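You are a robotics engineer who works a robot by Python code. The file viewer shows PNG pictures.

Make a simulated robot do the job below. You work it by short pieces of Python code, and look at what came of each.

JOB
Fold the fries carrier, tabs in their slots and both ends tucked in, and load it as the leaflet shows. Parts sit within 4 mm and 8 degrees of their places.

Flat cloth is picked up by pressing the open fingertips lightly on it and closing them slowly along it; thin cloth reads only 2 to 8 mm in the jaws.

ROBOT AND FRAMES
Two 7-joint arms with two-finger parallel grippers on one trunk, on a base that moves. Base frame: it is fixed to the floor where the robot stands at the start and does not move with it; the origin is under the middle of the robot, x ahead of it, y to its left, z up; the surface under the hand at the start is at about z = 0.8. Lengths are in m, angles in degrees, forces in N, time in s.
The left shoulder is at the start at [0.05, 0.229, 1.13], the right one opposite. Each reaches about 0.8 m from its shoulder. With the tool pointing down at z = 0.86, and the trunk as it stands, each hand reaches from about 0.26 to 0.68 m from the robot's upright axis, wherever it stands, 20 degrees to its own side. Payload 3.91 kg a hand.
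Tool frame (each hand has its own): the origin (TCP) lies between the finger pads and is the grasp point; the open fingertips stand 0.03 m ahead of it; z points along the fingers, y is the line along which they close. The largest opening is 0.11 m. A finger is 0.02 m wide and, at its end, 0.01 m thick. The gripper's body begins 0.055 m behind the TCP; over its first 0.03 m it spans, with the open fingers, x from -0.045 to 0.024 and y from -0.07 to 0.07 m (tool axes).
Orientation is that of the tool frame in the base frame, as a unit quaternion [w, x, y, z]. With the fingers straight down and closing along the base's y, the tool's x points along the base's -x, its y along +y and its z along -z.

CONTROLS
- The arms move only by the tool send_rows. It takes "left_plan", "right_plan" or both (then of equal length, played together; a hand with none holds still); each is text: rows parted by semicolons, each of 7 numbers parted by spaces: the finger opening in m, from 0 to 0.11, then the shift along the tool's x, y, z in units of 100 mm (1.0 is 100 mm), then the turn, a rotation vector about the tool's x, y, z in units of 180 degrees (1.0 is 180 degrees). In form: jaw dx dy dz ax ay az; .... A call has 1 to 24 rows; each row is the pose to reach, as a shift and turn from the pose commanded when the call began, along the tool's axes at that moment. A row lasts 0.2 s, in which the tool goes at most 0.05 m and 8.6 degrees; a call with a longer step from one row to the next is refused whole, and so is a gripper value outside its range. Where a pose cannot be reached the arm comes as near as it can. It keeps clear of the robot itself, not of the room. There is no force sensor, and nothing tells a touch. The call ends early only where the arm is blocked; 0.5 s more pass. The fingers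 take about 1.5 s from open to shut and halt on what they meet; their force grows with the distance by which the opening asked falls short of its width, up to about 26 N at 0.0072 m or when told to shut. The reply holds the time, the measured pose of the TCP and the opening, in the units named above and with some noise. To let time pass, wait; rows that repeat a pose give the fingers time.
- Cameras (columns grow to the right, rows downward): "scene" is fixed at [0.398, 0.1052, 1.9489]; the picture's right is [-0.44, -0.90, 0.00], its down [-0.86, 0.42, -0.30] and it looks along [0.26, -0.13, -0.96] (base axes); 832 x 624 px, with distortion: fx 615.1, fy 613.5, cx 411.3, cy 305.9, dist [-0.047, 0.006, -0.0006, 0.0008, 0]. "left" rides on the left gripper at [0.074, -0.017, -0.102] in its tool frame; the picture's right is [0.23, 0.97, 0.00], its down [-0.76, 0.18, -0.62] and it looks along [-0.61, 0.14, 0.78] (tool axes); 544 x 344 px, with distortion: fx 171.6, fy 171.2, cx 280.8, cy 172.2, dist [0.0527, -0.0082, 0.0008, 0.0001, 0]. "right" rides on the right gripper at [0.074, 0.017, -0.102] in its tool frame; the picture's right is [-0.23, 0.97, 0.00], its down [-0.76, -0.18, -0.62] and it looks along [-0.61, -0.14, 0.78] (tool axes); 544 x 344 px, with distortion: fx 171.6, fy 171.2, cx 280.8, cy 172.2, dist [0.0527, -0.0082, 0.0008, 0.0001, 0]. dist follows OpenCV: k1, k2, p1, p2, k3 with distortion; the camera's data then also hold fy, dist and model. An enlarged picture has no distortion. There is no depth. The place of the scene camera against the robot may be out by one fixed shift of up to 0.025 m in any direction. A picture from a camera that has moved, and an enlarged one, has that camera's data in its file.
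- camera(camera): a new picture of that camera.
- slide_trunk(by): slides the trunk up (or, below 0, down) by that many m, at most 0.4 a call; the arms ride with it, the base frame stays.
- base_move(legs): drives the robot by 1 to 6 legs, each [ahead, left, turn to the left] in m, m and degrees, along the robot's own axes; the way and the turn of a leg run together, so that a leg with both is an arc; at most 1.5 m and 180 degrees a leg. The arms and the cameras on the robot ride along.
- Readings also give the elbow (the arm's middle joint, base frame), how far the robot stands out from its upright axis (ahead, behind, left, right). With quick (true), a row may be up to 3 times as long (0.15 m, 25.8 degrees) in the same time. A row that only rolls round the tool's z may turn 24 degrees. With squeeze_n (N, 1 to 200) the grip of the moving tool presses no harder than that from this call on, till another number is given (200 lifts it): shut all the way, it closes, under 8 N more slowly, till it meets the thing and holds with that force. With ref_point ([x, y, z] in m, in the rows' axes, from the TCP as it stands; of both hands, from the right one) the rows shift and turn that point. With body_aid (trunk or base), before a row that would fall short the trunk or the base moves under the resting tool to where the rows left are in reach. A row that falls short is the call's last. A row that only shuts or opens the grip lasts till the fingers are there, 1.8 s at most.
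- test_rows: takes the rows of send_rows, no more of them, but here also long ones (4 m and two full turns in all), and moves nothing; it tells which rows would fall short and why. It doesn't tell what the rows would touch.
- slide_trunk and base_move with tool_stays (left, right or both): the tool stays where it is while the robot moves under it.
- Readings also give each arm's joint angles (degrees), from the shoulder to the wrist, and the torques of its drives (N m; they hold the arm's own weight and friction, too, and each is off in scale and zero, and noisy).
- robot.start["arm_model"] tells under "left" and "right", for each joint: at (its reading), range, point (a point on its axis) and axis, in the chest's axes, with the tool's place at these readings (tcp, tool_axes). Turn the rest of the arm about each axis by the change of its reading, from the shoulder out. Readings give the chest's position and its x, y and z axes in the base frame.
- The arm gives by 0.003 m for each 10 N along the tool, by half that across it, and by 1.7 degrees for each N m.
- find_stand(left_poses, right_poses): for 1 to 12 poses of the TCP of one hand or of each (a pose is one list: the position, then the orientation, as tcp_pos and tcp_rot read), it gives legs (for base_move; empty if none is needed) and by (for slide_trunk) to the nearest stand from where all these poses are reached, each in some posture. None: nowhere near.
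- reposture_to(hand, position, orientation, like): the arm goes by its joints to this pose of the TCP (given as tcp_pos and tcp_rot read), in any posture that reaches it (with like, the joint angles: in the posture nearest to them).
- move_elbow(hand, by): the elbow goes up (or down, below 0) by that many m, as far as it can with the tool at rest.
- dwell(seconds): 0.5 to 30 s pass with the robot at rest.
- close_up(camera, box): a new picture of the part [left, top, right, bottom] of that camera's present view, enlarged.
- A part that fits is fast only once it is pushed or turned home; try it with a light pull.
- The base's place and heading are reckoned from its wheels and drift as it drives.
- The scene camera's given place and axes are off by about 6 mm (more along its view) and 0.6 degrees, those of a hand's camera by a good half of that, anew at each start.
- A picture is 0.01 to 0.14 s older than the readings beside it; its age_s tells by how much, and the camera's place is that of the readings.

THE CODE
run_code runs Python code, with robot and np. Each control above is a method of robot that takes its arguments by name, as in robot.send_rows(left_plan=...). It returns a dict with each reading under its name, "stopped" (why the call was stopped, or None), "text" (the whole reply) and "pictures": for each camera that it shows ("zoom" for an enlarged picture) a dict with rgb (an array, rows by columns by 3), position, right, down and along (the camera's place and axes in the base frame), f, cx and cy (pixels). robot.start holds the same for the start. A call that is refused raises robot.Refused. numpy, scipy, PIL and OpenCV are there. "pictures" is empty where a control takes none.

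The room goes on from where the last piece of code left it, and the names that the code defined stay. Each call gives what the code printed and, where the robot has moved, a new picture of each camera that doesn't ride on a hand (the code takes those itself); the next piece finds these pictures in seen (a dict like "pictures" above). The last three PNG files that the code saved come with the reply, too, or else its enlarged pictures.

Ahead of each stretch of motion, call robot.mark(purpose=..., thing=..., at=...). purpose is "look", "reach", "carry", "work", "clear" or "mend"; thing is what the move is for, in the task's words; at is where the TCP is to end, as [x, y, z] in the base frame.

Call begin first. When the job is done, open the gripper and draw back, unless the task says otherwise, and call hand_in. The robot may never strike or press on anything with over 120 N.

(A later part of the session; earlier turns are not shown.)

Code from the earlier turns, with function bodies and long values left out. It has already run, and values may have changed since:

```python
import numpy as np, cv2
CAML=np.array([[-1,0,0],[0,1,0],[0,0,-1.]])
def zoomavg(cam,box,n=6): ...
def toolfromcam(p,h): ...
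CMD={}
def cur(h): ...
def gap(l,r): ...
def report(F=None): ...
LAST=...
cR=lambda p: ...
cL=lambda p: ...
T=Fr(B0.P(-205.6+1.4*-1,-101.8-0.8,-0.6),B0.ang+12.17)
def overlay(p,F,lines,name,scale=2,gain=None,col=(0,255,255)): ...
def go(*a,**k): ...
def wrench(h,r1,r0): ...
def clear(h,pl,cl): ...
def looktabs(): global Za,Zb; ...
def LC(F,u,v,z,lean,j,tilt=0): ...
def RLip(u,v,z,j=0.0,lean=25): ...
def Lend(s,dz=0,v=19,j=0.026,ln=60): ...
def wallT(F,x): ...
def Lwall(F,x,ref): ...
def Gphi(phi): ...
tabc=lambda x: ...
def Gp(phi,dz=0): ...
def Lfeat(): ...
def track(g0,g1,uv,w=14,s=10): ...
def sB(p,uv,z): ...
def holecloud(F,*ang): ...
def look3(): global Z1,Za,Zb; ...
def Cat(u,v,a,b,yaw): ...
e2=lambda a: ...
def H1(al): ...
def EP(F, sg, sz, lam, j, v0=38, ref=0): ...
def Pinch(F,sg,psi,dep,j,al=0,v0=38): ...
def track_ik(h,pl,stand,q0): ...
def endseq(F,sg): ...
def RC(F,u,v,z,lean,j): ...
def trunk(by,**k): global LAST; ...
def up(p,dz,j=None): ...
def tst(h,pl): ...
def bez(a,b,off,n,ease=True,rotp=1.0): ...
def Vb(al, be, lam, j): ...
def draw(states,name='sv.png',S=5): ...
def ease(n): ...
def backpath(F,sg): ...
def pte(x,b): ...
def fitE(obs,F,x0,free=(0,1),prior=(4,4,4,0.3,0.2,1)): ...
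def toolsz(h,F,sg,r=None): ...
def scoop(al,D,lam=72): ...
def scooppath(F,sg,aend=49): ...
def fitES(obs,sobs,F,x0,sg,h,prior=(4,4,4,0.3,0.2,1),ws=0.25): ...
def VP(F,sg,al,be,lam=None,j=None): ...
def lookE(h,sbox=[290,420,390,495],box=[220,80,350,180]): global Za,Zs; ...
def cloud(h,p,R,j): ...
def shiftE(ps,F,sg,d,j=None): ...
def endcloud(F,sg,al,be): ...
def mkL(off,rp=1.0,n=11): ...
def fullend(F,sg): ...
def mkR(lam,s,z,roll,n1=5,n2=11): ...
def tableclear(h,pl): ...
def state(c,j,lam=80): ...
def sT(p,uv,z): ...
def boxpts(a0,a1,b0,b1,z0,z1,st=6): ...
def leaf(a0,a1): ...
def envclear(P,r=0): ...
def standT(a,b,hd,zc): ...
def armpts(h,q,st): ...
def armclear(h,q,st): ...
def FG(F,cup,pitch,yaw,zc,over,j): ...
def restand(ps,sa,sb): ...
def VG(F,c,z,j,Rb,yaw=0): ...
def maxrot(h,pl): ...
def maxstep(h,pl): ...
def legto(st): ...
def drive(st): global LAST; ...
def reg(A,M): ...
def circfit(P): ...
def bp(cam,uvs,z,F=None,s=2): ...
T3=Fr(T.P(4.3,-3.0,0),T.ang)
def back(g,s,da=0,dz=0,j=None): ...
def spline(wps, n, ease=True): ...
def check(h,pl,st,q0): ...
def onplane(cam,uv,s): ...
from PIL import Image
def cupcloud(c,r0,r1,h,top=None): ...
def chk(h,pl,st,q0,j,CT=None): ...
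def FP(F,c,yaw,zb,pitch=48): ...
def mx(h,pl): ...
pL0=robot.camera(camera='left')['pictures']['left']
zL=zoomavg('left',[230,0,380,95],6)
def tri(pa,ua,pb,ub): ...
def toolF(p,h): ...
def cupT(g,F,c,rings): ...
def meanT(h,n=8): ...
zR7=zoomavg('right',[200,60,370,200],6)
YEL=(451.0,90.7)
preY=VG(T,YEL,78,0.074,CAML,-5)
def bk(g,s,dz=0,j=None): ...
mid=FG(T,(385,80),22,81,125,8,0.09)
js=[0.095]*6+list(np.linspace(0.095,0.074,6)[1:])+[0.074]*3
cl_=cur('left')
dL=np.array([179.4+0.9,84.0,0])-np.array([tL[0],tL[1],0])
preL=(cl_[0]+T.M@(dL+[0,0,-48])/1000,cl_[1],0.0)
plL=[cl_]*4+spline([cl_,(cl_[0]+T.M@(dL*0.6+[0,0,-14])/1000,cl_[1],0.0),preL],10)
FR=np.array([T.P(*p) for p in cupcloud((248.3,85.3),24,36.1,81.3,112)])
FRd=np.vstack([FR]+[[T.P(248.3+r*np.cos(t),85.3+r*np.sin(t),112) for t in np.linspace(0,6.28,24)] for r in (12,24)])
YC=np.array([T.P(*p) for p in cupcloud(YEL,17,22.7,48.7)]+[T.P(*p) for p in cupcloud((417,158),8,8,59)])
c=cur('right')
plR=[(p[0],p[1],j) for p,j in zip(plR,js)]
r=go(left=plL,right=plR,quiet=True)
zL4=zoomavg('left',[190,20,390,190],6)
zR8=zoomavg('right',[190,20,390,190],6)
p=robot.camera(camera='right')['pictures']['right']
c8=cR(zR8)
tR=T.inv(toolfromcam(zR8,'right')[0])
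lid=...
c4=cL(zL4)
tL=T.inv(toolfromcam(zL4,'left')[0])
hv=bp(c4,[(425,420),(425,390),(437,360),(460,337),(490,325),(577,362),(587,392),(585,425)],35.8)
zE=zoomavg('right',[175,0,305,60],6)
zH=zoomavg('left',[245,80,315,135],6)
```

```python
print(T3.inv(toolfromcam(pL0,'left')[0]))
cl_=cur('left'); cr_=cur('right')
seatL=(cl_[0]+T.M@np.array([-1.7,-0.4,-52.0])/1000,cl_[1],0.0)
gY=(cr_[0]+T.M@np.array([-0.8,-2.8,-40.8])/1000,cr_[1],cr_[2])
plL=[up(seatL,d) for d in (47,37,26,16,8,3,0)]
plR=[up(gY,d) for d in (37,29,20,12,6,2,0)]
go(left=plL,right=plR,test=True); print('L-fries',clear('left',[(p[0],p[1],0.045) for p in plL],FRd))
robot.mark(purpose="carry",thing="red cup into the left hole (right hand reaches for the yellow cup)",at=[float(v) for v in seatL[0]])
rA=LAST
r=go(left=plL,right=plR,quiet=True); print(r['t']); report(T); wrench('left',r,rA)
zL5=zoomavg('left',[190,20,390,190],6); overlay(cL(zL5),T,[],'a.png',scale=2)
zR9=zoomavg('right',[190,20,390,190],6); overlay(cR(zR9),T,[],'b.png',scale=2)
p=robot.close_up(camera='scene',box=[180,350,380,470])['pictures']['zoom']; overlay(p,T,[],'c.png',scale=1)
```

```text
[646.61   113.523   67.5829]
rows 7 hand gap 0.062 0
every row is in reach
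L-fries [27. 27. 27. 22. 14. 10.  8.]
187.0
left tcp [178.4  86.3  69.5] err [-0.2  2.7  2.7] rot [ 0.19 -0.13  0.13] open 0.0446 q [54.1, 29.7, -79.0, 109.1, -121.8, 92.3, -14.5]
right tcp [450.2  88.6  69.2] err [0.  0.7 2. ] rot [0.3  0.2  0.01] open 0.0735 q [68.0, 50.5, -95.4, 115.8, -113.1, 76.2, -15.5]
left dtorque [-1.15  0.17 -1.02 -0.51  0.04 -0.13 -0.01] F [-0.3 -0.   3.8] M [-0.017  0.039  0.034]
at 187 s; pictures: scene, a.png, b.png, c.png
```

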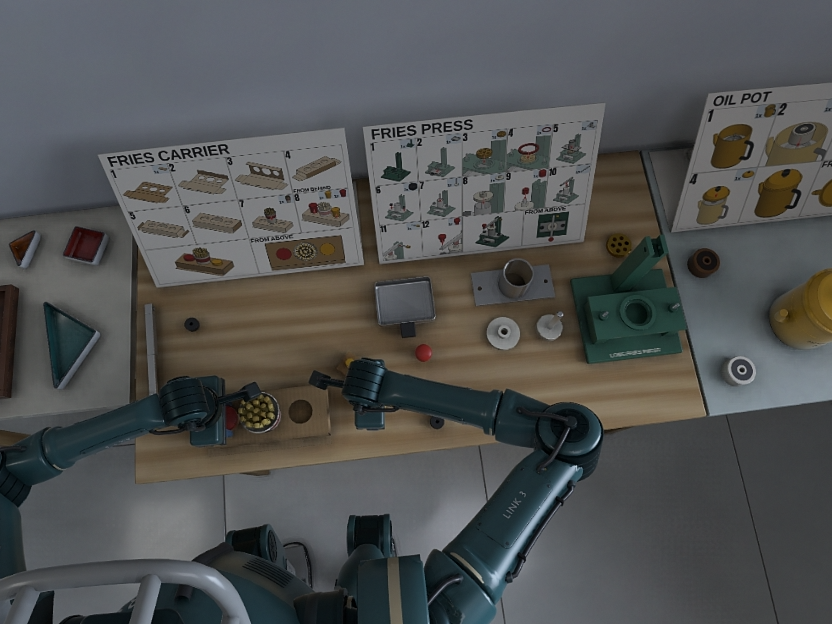

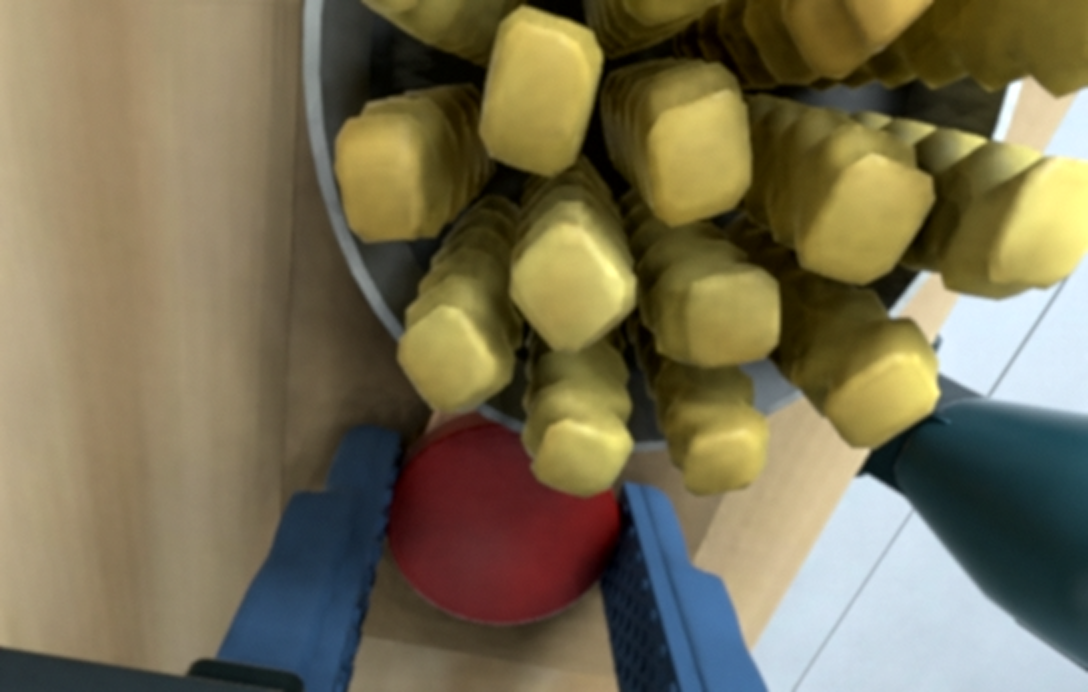

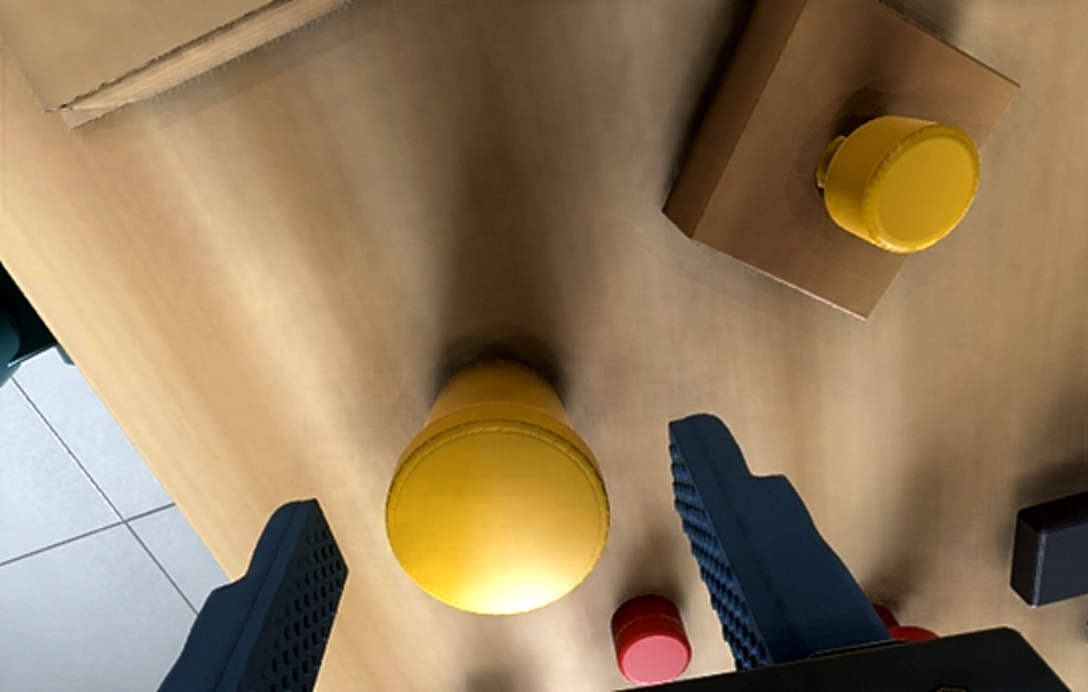

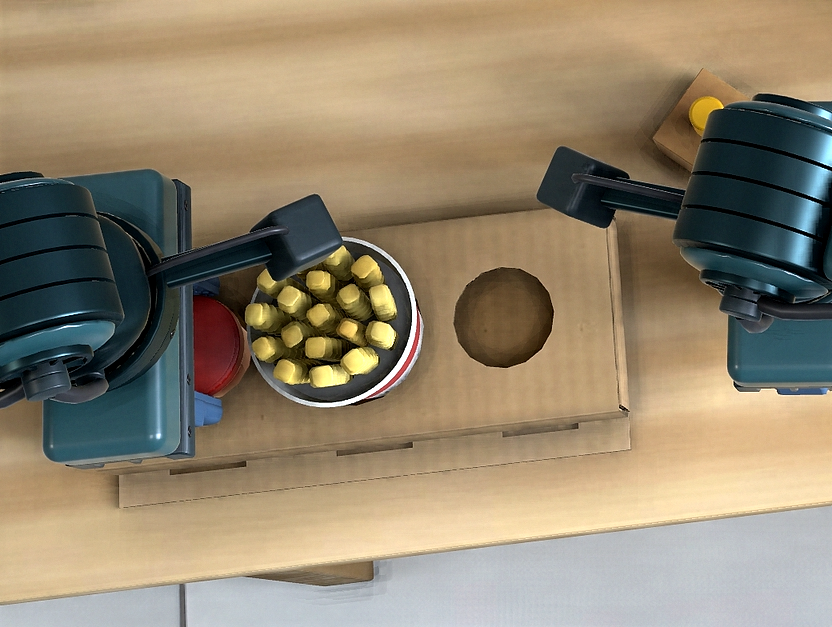

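```python
c9=cR(zR9); lid=[(387,515),(398,562),(440,600),(498,613),(555,599),(597,560),(609,515),(594,468),(552,432),(498,420),(443,435),(403,472)]
print(circfit(bp(c9,lid,48.7)),T.inv(toolfromcam(zR9,'right')[0]))
cl_=cur('left'); cr_=cur('right')
robot.mark(purpose="reach",thing="yellow cup (left hand lets go of the red cup)",at=[float(v) for v in cr_[0]])
r=go(left=[(cl_[0],cl_[1],0.066)],right=[(cr_[0],cr_[1],0.0)],quiet=True,squeeze_n=12); print(r['t']); report(T)
zRa=zoomavg('right',[190,20,390,190],6); overlay(cR(zRa),T,[],'b.png',scale=2)
zL6=zoomavg('left',[190,20,390,190],6); overlay(cL(zL6),T,[],'a.png',scale=2)
```

```text
(array([450.2702,  89.3009]), np.float64(22.527066026345295), np.float64(0.4988931141915387)) [450.3564  88.8209  68.4816]
189.1
left tcp [178.3  85.9  68.2] err [-0.3  2.3  1.4] rot [ 0.19 -0.13  0.13] open 0.0662 q [54.0, 29.7, -79.2, 109.0, -122.0, 92.1, -14.6]
right tcp [450.2  88.7  69. ] err [-0.   0.8  1.8] rot [0.3  0.2  0.01] open 0.0447 q [68.0, 50.5, -95.4, 115.8, -113.1, 76.2, -15.5]
at 189 s; pictures: scene, b.png, a.png
```

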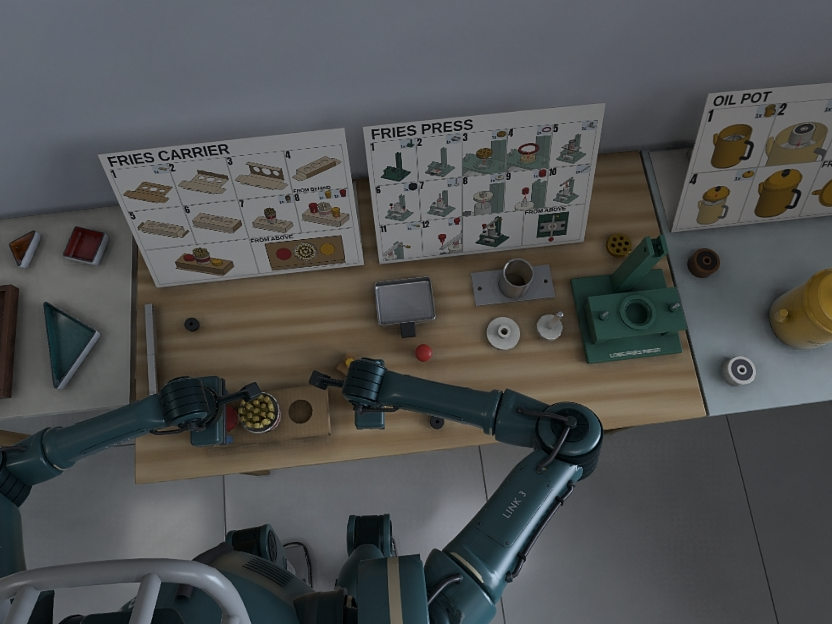

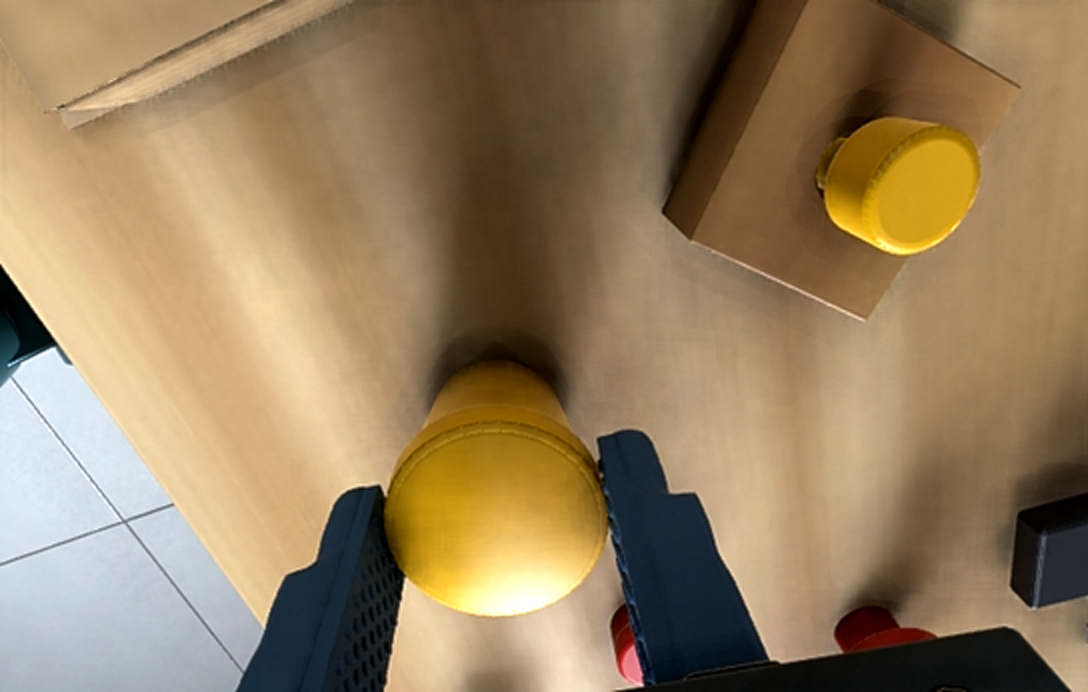

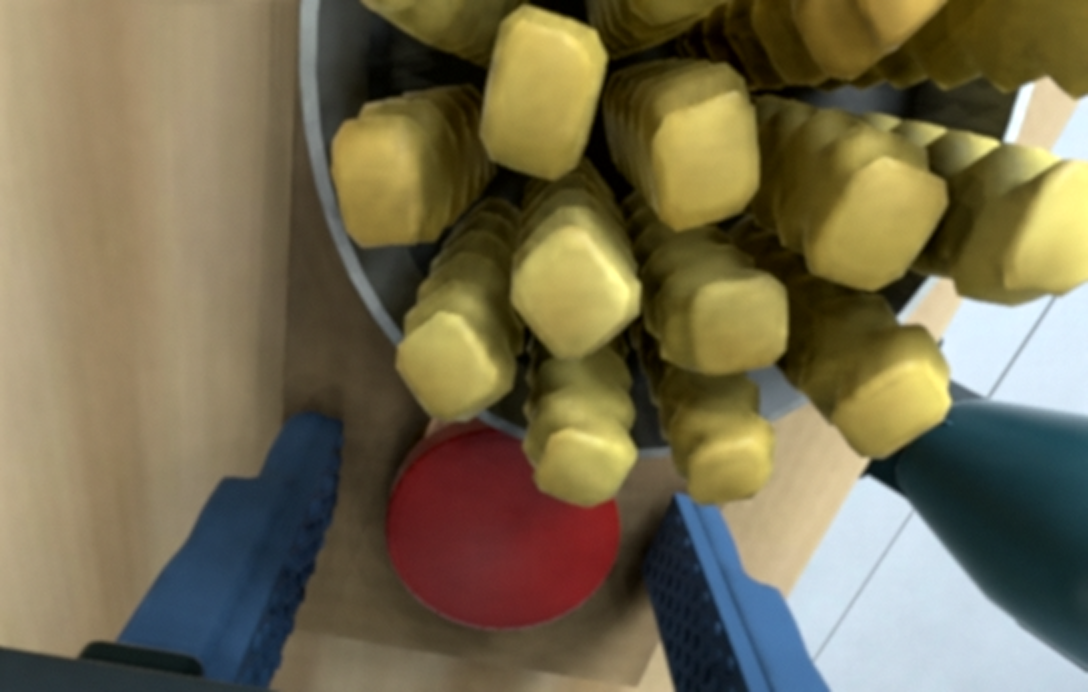

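```python
c6=cL(zL6)
print('red lid',circfit(bp(c6,[(388,525),(402,575),(445,613),(502,628),(560,614),(603,578),(620,528),(402,478),(440,441)],50.3)))
print('edges',bp(c6,[(637,685),(300,632),(293,60),(283,400),(727,480)],35.8).round(1))
ca=cR(zRa); print('right end',bp(ca,[(48,110),(273,2),(2,45)],35.8).round(1))
cl_=cur('left'); cr_=cur('right')
def sT(p,d,j=None): return (p[0]+T.M@np.array(d,float)/1000,p[1],p[2] if j is None else j)
outL=sT(cl_,(-135,-15,125))
plL=spline([cl_,sT(cl_,(-2,0,24)),sT(cl_,(-45,-4,72)),outL],11)
preY2=sT(cr_,(315.1-450.3,86.6-88.7,53))
plR=spline([cr_,sT(cr_,(-3,0,26)),sT(cr_,(-50,-1,60)),preY2],12)
go(left=plL,right=plR,test=True)
RC_=np.array([T.P(*p) for p in cupcloud((178.9,85),17,22.7,50.3)])
print('L-fries',clear('left',plL,FRd),'L-red',clear('left',plL,RC_)); print('R-fries',clear('right',[(p[0],p[1],0.045) for p in plR],FRd))
print([T.inv(p[0]).round().tolist() for p in plR]); print([round(gap(a,b),3) for a,b in zip(plL+plL[-1:],plR)])
```

```text
red lid (array([177.308 ,  82.8897]), np.float64(22.7511630224596), np.float64(0.3555683894486954))
edges [[133.2  36.7  35.8]
 [129.9 122.6  35.8]
 [241.4 130.8  35.8]
 [188.2 129.6  35.8]
 [193.2  39.1  35.8]]
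right end [[362.8  43.7  35.8]
 [362.3  83.9  35.8]
 [354.   42.6  35.8]]
rows 12 hand gap 0.062 0
every row is in reach
L-fries [ 17.  32.  41.  55.  70.  85. 102. 120. 139. 156. 166.] L-red [  9.  16.  31.  46.  61.  77.  94. 111. 128. 144. 153.]
R-fries [ 83.  91.  98. 103. 107. 104.  90.  75.  59.  44.  30.  22.]
[[450.0, 88.0, 76.0], [448.0, 88.0, 89.0], [443.0, 88.0, 102.0], [431.0, 88.0, 114.0], [415.0, 87.0, 124.0], [400.0, 87.0, 127.0], [385.0, 87.0, 127.0], [370.0, 86.0, 127.0], [354.0, 86.0, 126.0], [338.0, 86.0, 124.0], [324.0, 86.0, 122.0], [315.0, 86.0, 120.0]]
[np.float64(0.062), np.float64(0.063), np.float64(0.067), np.float64(0.07), np.float64(0.071), np.float64(0.071), np.float64(0.072), np.float64(0.074), np.float64(0.077), np.float64(0.078), np.float64(0.075), np.float64(0.067)]
at 189 s; pictures: scene
```

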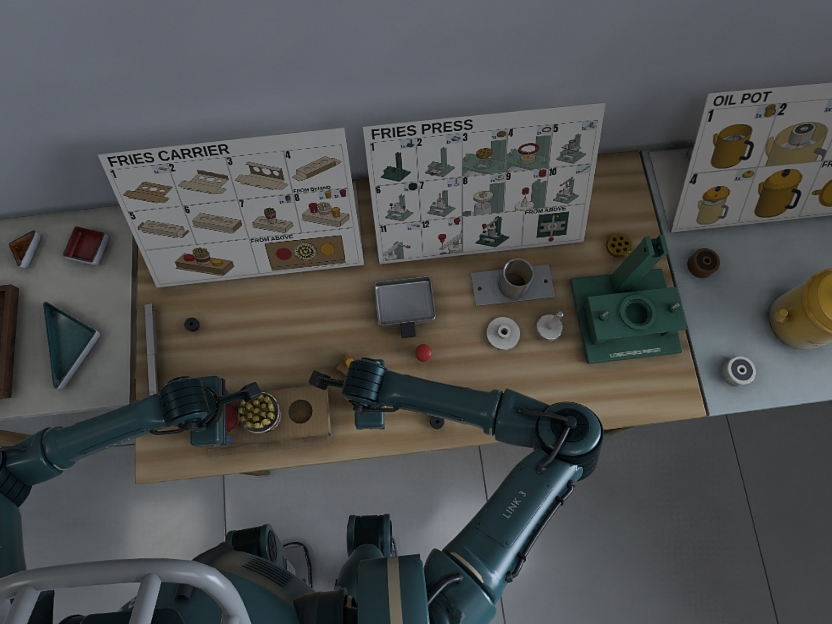

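```python
outL=sT(cl_,(-150,-15,130))
plL=spline([cl_,sT(cl_,(-2,0,24)),sT(cl_,(-45,-4,72)),outL],11)
preY2=sT(cr_,(314.9-450.3,88.4-88.7,53))
plR=spline([cr_,sT(cr_,(-3,0,26)),sT(cr_,(-50,0,60)),preY2],12)
print(tst('left',plL))
robot.mark(purpose="carry",thing="yellow cup to the right hole (left hand draws clear)",at=[float(v) for v in preY2[0]])
r=go(left=plL,right=plR,quiet=True); print(r['t']); report(T)
zRb=zoomavg('right',[180,0,380,190],6); overlay(cR(zRb),T,[],'a.png',scale=2)
zRc=zoomavg('right',[235,80,315,135],6); overlay(cR(zRc),T,[],'b.png',scale=2)
p=robot.close_up(camera='scene',box=[180,350,380,470])['pictures']['zoom']; overlay(p,T,[],'c.png',scale=1)
```

```text
every row is in reach
192.0
left tcp [ 31.6  70.5 196.6] err [ 3.   1.9 -0.2] rot [ 0.19 -0.13  0.13] open 0.0662 q [61.5, 59.2, -64.0, 127.4, -101.0, 99.1, -26.1]
right tcp [313.7  88.8 120.6] err [-1.1  1.2  0.4] rot [0.39 0.13 0.01] open 0.0447 q [72.5, 27.0, -90.9, 110.9, -108.1, 87.2, 0.2]
at 192 s; pictures: scene, a.png, b.png, c.png
```

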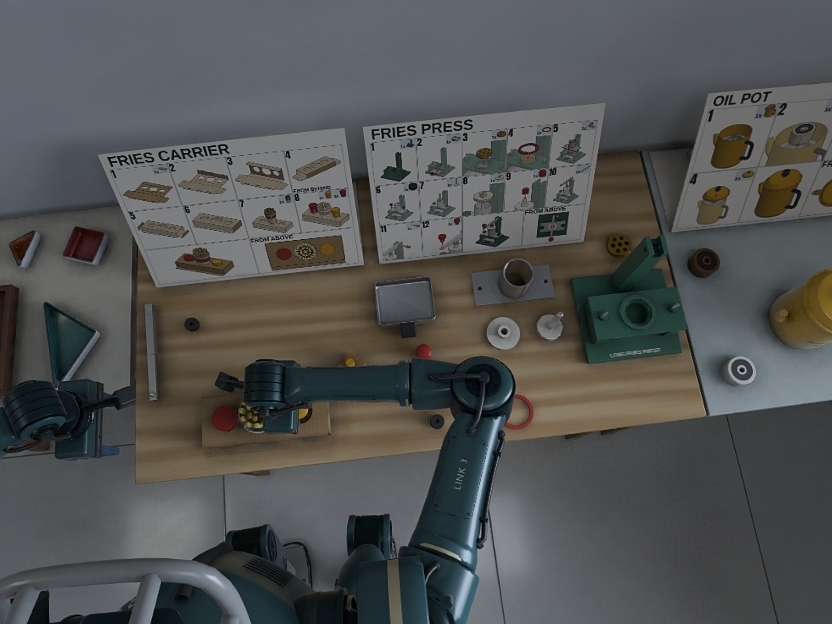

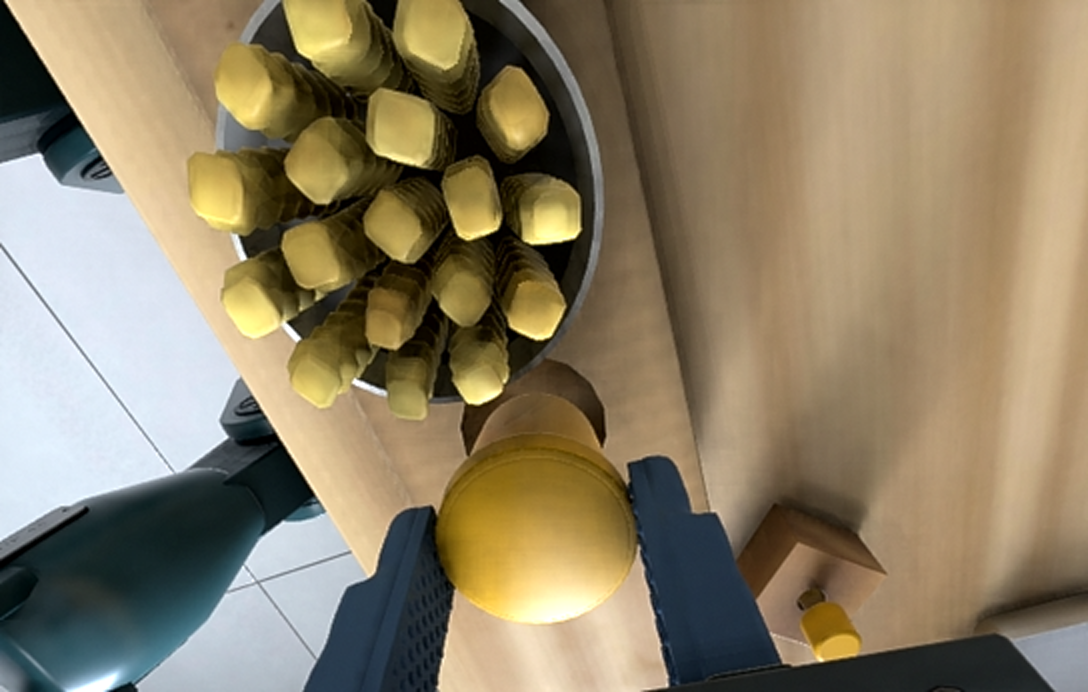

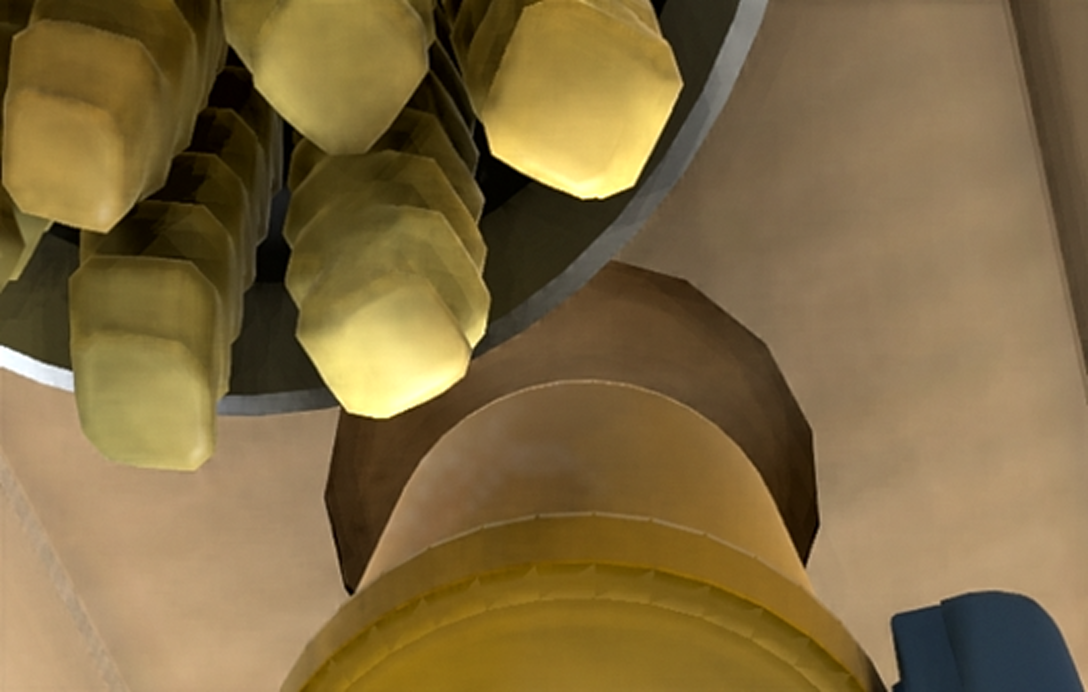

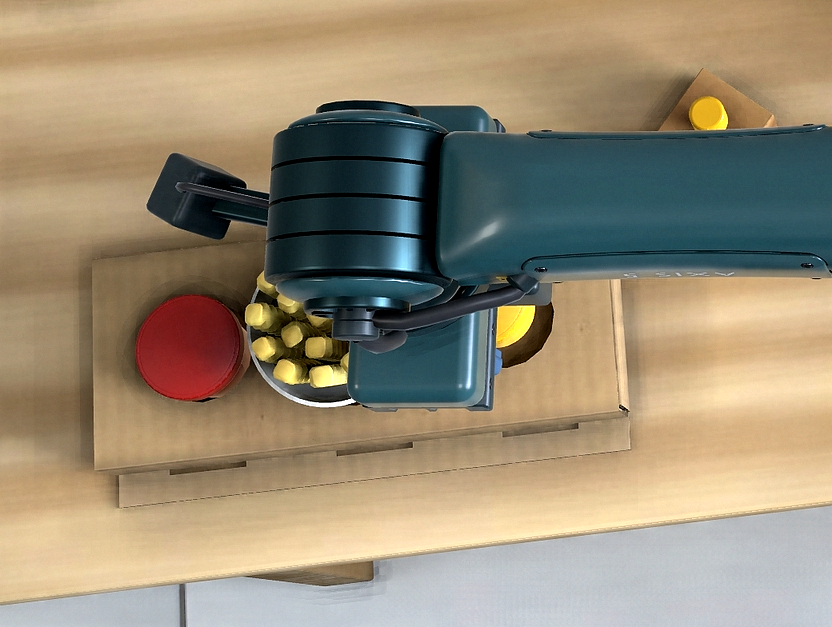

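```python
cc=cR(zRc); cb=cR(zRb); tR=T.inv(toolfromcam(zRc,'right')[0]); print(tR)
hv=bp(cc,[(345,585),(324,496),(340,409),(612,260),(686,280),(765,343),(812,433),(820,527)],35.8); hc=circfit(hv); print('hole',hc)
zl=tR[2]-68.5+48.7
yl=circfit(bp(cb,[(436,535),(447,578),(485,612),(538,624),(590,611),(626,576),(637,535),(623,491),(586,459),(537,448),(487,461),(450,494)],zl)); print('lid',yl)
print('foot',circfit(bp(cc,[(430,455),(470,413),(530,386),(585,379),(645,389),(700,412),(745,455)],zl-48.7)))
for z in (81.3,83.5): print('fries rim',circfit(bp(cb,[(520,2),(565,62),(595,135),(604,205),(592,280),(558,340),(520,375),(440,404),(370,392),(290,335),(237,250),(216,140),(218,110),(265,2)],z)))
print('edges',bp(cb,[(605,5),(640,180),(705,490),(165,50),(355,395),(410,500)],35.8).round(1))
```

```text
[314.4728  88.3169 122.0214]
hole (array([314.2972,  87.2911]), np.float64(22.438825473857605), np.float64(0.1995718948602132))
lid (array([314.798 ,  88.2779]), np.float64(22.828574088879062), np.float64(0.33035106608185316))
foot (array([313.2653,  88.9842]), np.float64(16.421628759439447), np.float64(0.13813727928002706))
fries rim (array([249.148 ,  85.3754]), np.float64(36.49758134448677), np.float64(0.4316137909298874))
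fries rim (array([249.0501,  85.7902]), np.float64(35.952541735096325), np.float64(0.42516825116000234))
edges [[228.8 132.7  35.8]
 [261.8 132.8  35.8]
 [350.4 134.1  35.8]
 [205.4  37.6  35.8]
 [286.9  40.6  35.8]
 [323.3  41.1  35.8]]
at 192 s; pictures: none, as the robot has not moved
```

```python
cr_=cur('right')
seatY=sT(cr_,(-0.1,-1.0,-52.7))
plR=[up(seatY,d) for d in (48,38,27,16,8,3,0)]
print(tst('right',plR),clear('right',[(p[0],p[1],0.045) for p in plR],FRd))
robot.mark(purpose="carry",thing="yellow cup into the right hole",at=[float(v) for v in seatY[0]])
rA=LAST
r=go(right=plR,quiet=True); print(r['t']); report(T); wrench('right',r,rA)
zRd=zoomavg('right',[180,0,380,190],6); overlay(cR(zRd),T,[],'a.png',scale=2); print(T.inv(toolfromcam(zRd,'right')[0]))
```

```text
every row is in reach [21. 21. 21. 21. 14.  9.  6.]
193.7
left tcp [ 31.8  70.4 196.6] err [ 3.2  1.8 -0.2] rot [ 0.19 -0.13  0.04] open 0.0662 q [61.5, 59.1, -64.1, 127.4, -101.0, 99.1, -26.1]
right tcp [314.2  87.   70.4] err [-0.5  0.4  2.9] rot [0.3  0.2  0.01] open 0.0447 q [67.7, 26.4, -94.5, 107.0, -113.8, 82.3, -1.2]
right dtorque [-1.2   0.28 -1.35 -0.14  0.03  0.14  0.02] F [-0.7  1.3  3.3] M [-0.243  0.063 -0.003]
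[315.2872  86.4704  69.6391]
at 194 s; pictures: scene, a.png
```

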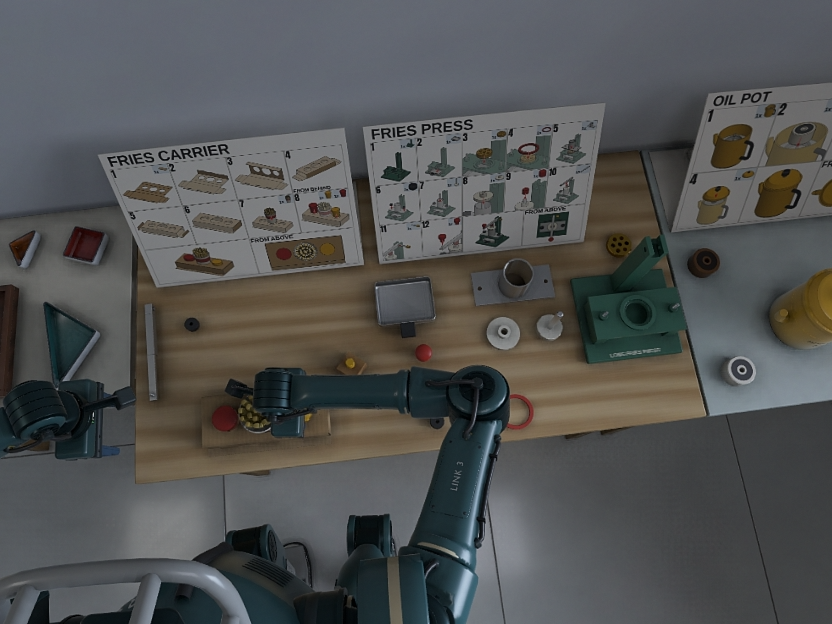

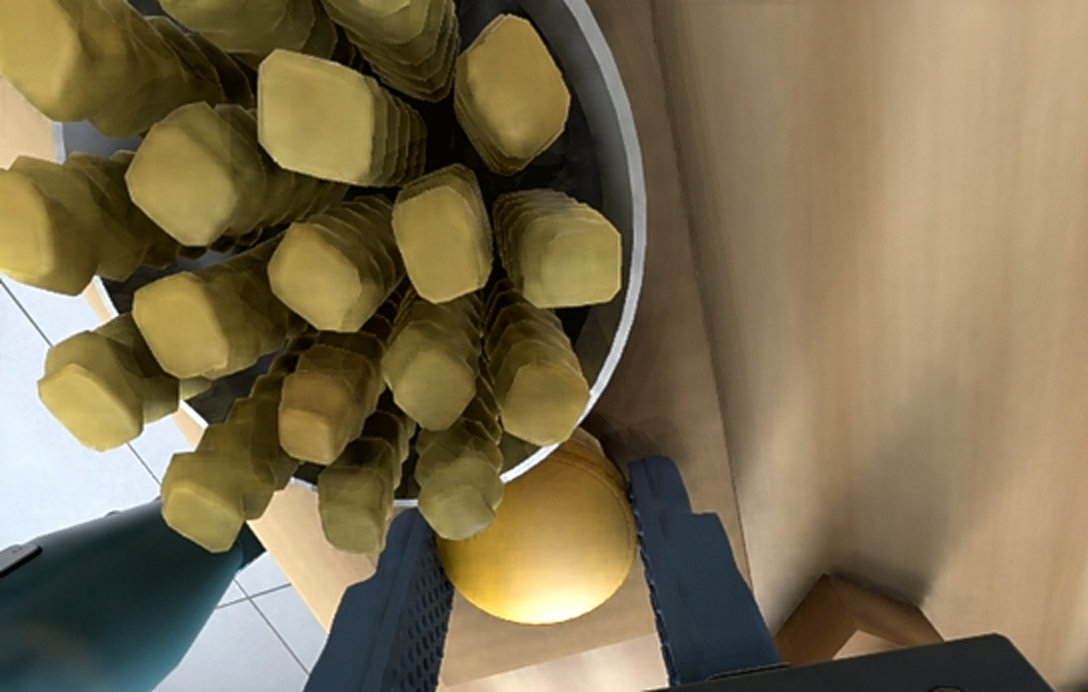

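```python
cr_=cur('right')
outR=FG(T,(465,45),52,72,165,8,0.066)
robot.mark(purpose="clear",thing="yellow cup",at=[float(v) for v in outR[0]])
c=(cr_[0],cr_[1],0.066)
plR=spline([c,sT(c,(2,0,26)),(T.P(372,76,150),FG(T,(0,0),14,82,0,8,0)[1],0.066),outR],13)
YC2=np.array([T.P(*p) for p in cupcloud((314.4,87.3),17,22.7,50.3)])
print(clear('right',plR,FRd),clear('right',plR,YC2),clear('right',plR,YC),mx('right',plR))
t_=tst('right',plR); print(t_)
assert 'every row is in reach' in t_ and mx('right',plR)[1]<8.5 and clear('right',plR,FRd).min()>=6 and clear('right',plR,YC2).min()>=6
r=go(right=[c],quiet=True); print(r['t'],r['right_opening'])
assert r['right_opening']>0.062
r=go(right=plR,quiet=True); print(r['t']); report(T)
p=robot.camera(camera='right')['pictures']['right']; overlay(p,T,[],'a.png',scale=2)
zS=zoomavg('scene',[190,365,345,460],3); overlay(zS,T,[],'b.png',scale=1.5)
zRe=zoomavg('right',[190,20,390,170],6); overlay(cR(zRe),T,[],'c.png',scale=2)
```

```text
[ 20.  29.  44.  64.  80.  95. 110. 124. 138. 151. 163. 173. 178.] [ 10.  24.  47.  69.  84.  96. 109. 122. 135. 147. 157. 165. 170.] [ 85.  82.  76.  75.  76.  79.  85.  90.  94.  99. 101. 103. 104.] (np.float64(0.030052443944246294), np.float64(6.2919527629984815))
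every row is in reach
194.6 0.0656
197.6
left tcp [ 31.9  70.5 196.5] err [ 3.3  1.9 -0.3] rot [ 0.19 -0.13  0.13] open 0.0662 q [61.3, 59.2, -64.1, 127.4, -101.2, 98.9, -26.1]
right tcp [481.1  41.6 179.7] err [-0.4  1.9  1.2] rot [ 0.15  0.13 -0.21] open 0.0656 q [53.2, 92.0, -82.1, 131.3, -58.6, 28.6, -64.8]
at 198 s; pictures: scene, a.png, b.png, c.png
```

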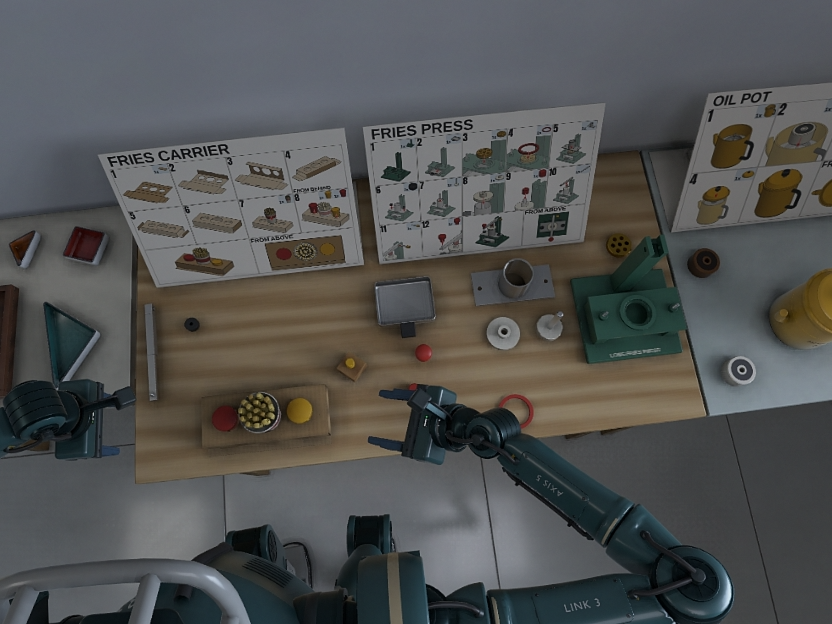

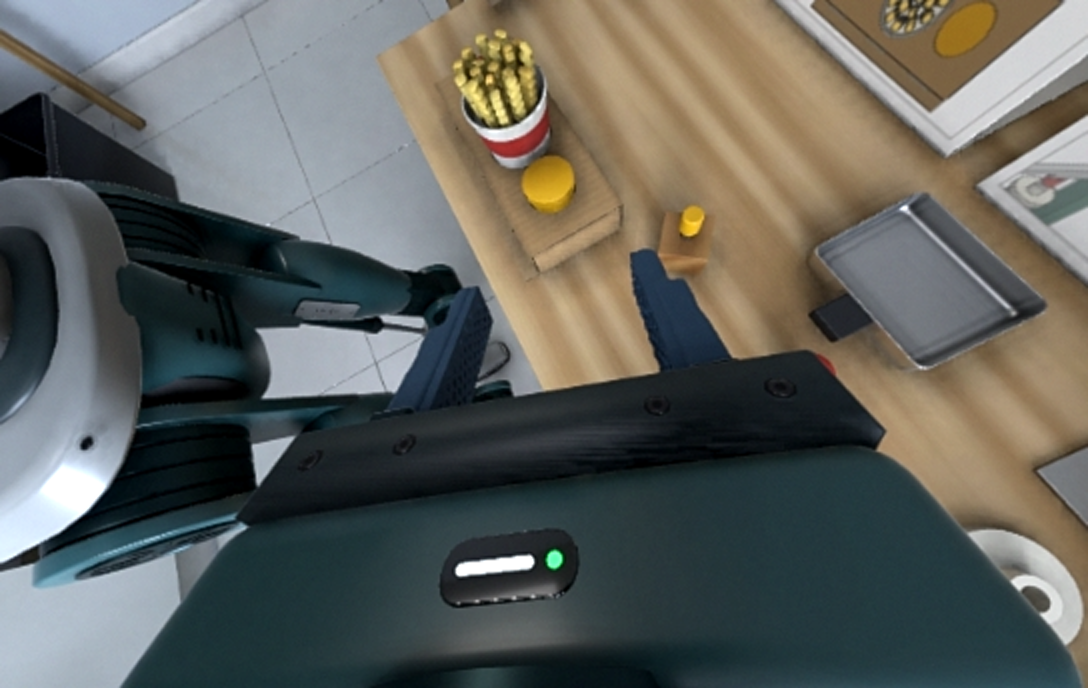

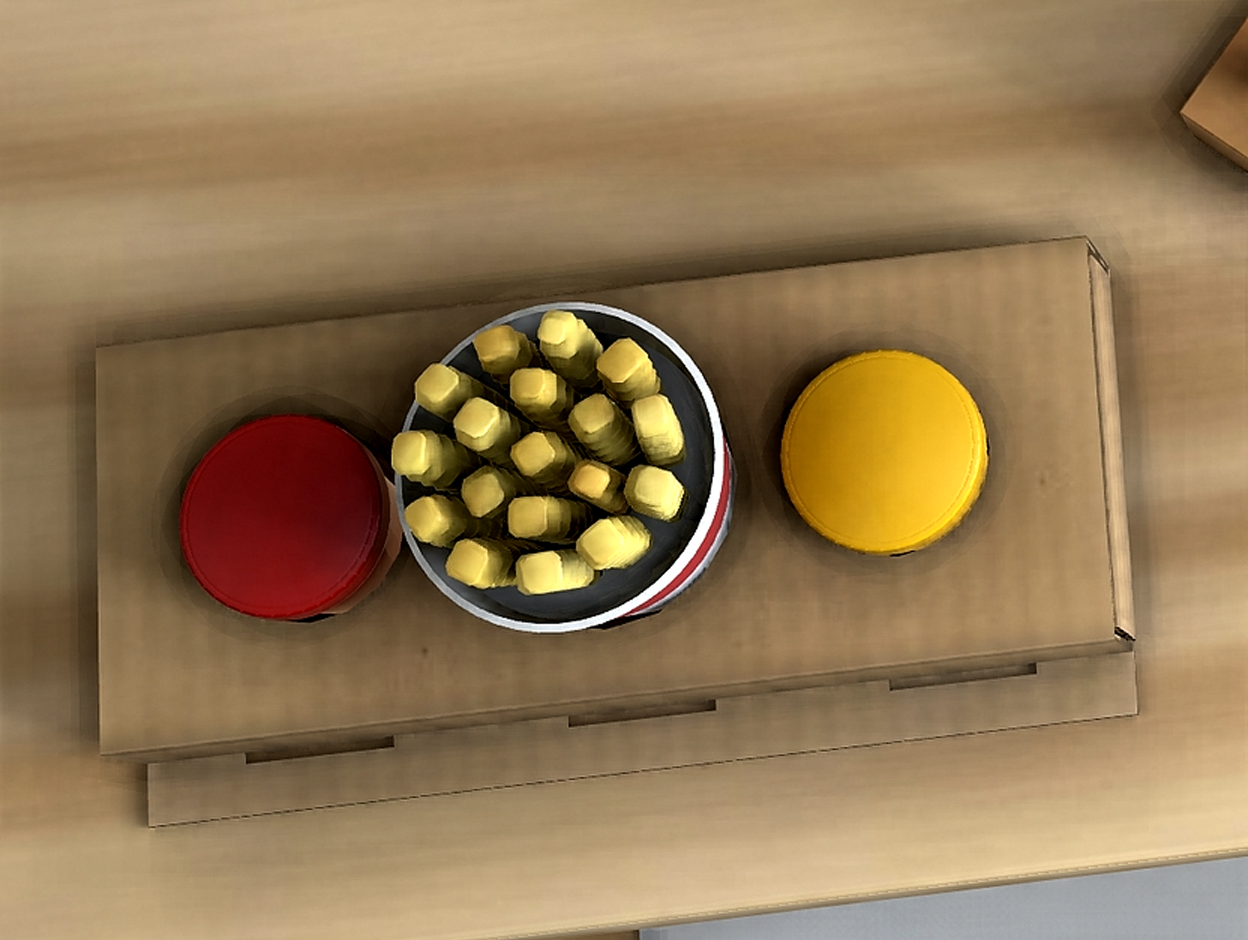

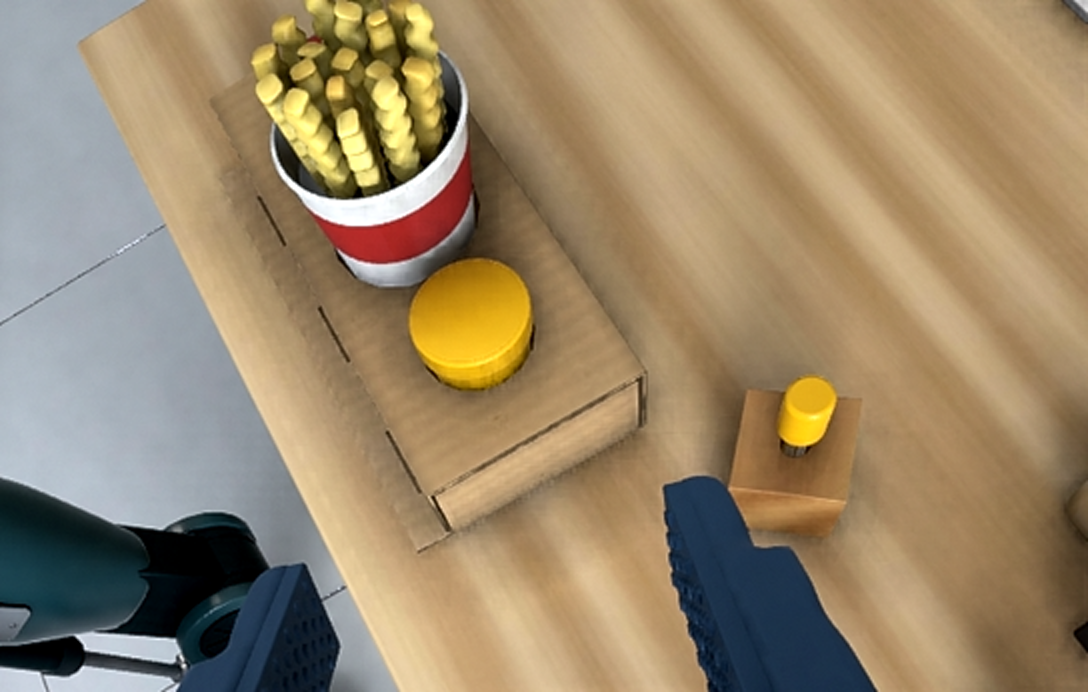

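```python
def sc(uvs,z): return bp(zS,uvs,z,s=1.5)
cor4=sc([(96,346),(1086,236),(1114,640),(100,752)],35.8); print(cor4.round(1).tolist())
ctr=cor4.mean(0); ux=(cor4[1]+cor4[2]-cor4[0]-cor4[3]); ux/=np.linalg.norm(ux); vy=np.array([-ux[1],ux[0],0])
def rel(c): d=np.r_[c,0]-ctr; return round(d@ux,1),round(d@vy,1)
for name,uv,z in (('red',[(179,520),(205,452),(283,415),(352,440),(381,510),(352,585),(280,616),(210,588)],50.3),
                  ('fries',[(565,302),(660,325),(715,400),(722,480),(680,572),(620,615),(545,632),(460,605),(405,535),(420,390),(480,328)],82.5),
                  ('yellow',[(781,455),(808,383),(883,350),(955,378),(984,445),(955,518),(883,550),(808,522)],50.3)):
    c=circfit(sc(uv,z)); print(name,rel(c[0]),round(c[1],1),round(c[2],2))
zl=zoomavg('left',[240,0,370,60],6); overlay(cL(zl),T,[],'a.png',scale=2)
p=zoomavg('scene',[150,190,370,290],3); overlay(p,T,[],'b.png',scale=1.5)
a=robot.start['pictures']['scene']['rgb']; b=robot.camera(camera='scene')['pictures']['scene']['rgb']
Image.fromarray(np.vstack([a[130:500],b[130:500]])).resize((1248,1110),Image.LANCZOS).save('c.png')
```

```text
[[156.5, 110.4, 35.8], [382.6, 109.2, 35.8], [381.9, 17.5, 35.8], [155.9, 19.5, 35.8]]
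red (np.float64(-67.7), np.float64(0.4)) 22.4 0.84
fries (np.float64(2.0), np.float64(-0.3)) 35.7 0.46
yellow (np.float64(66.2), np.float64(0.1)) 22.5 0.38
at 198 s; pictures: a.png, b.png, c.png
```

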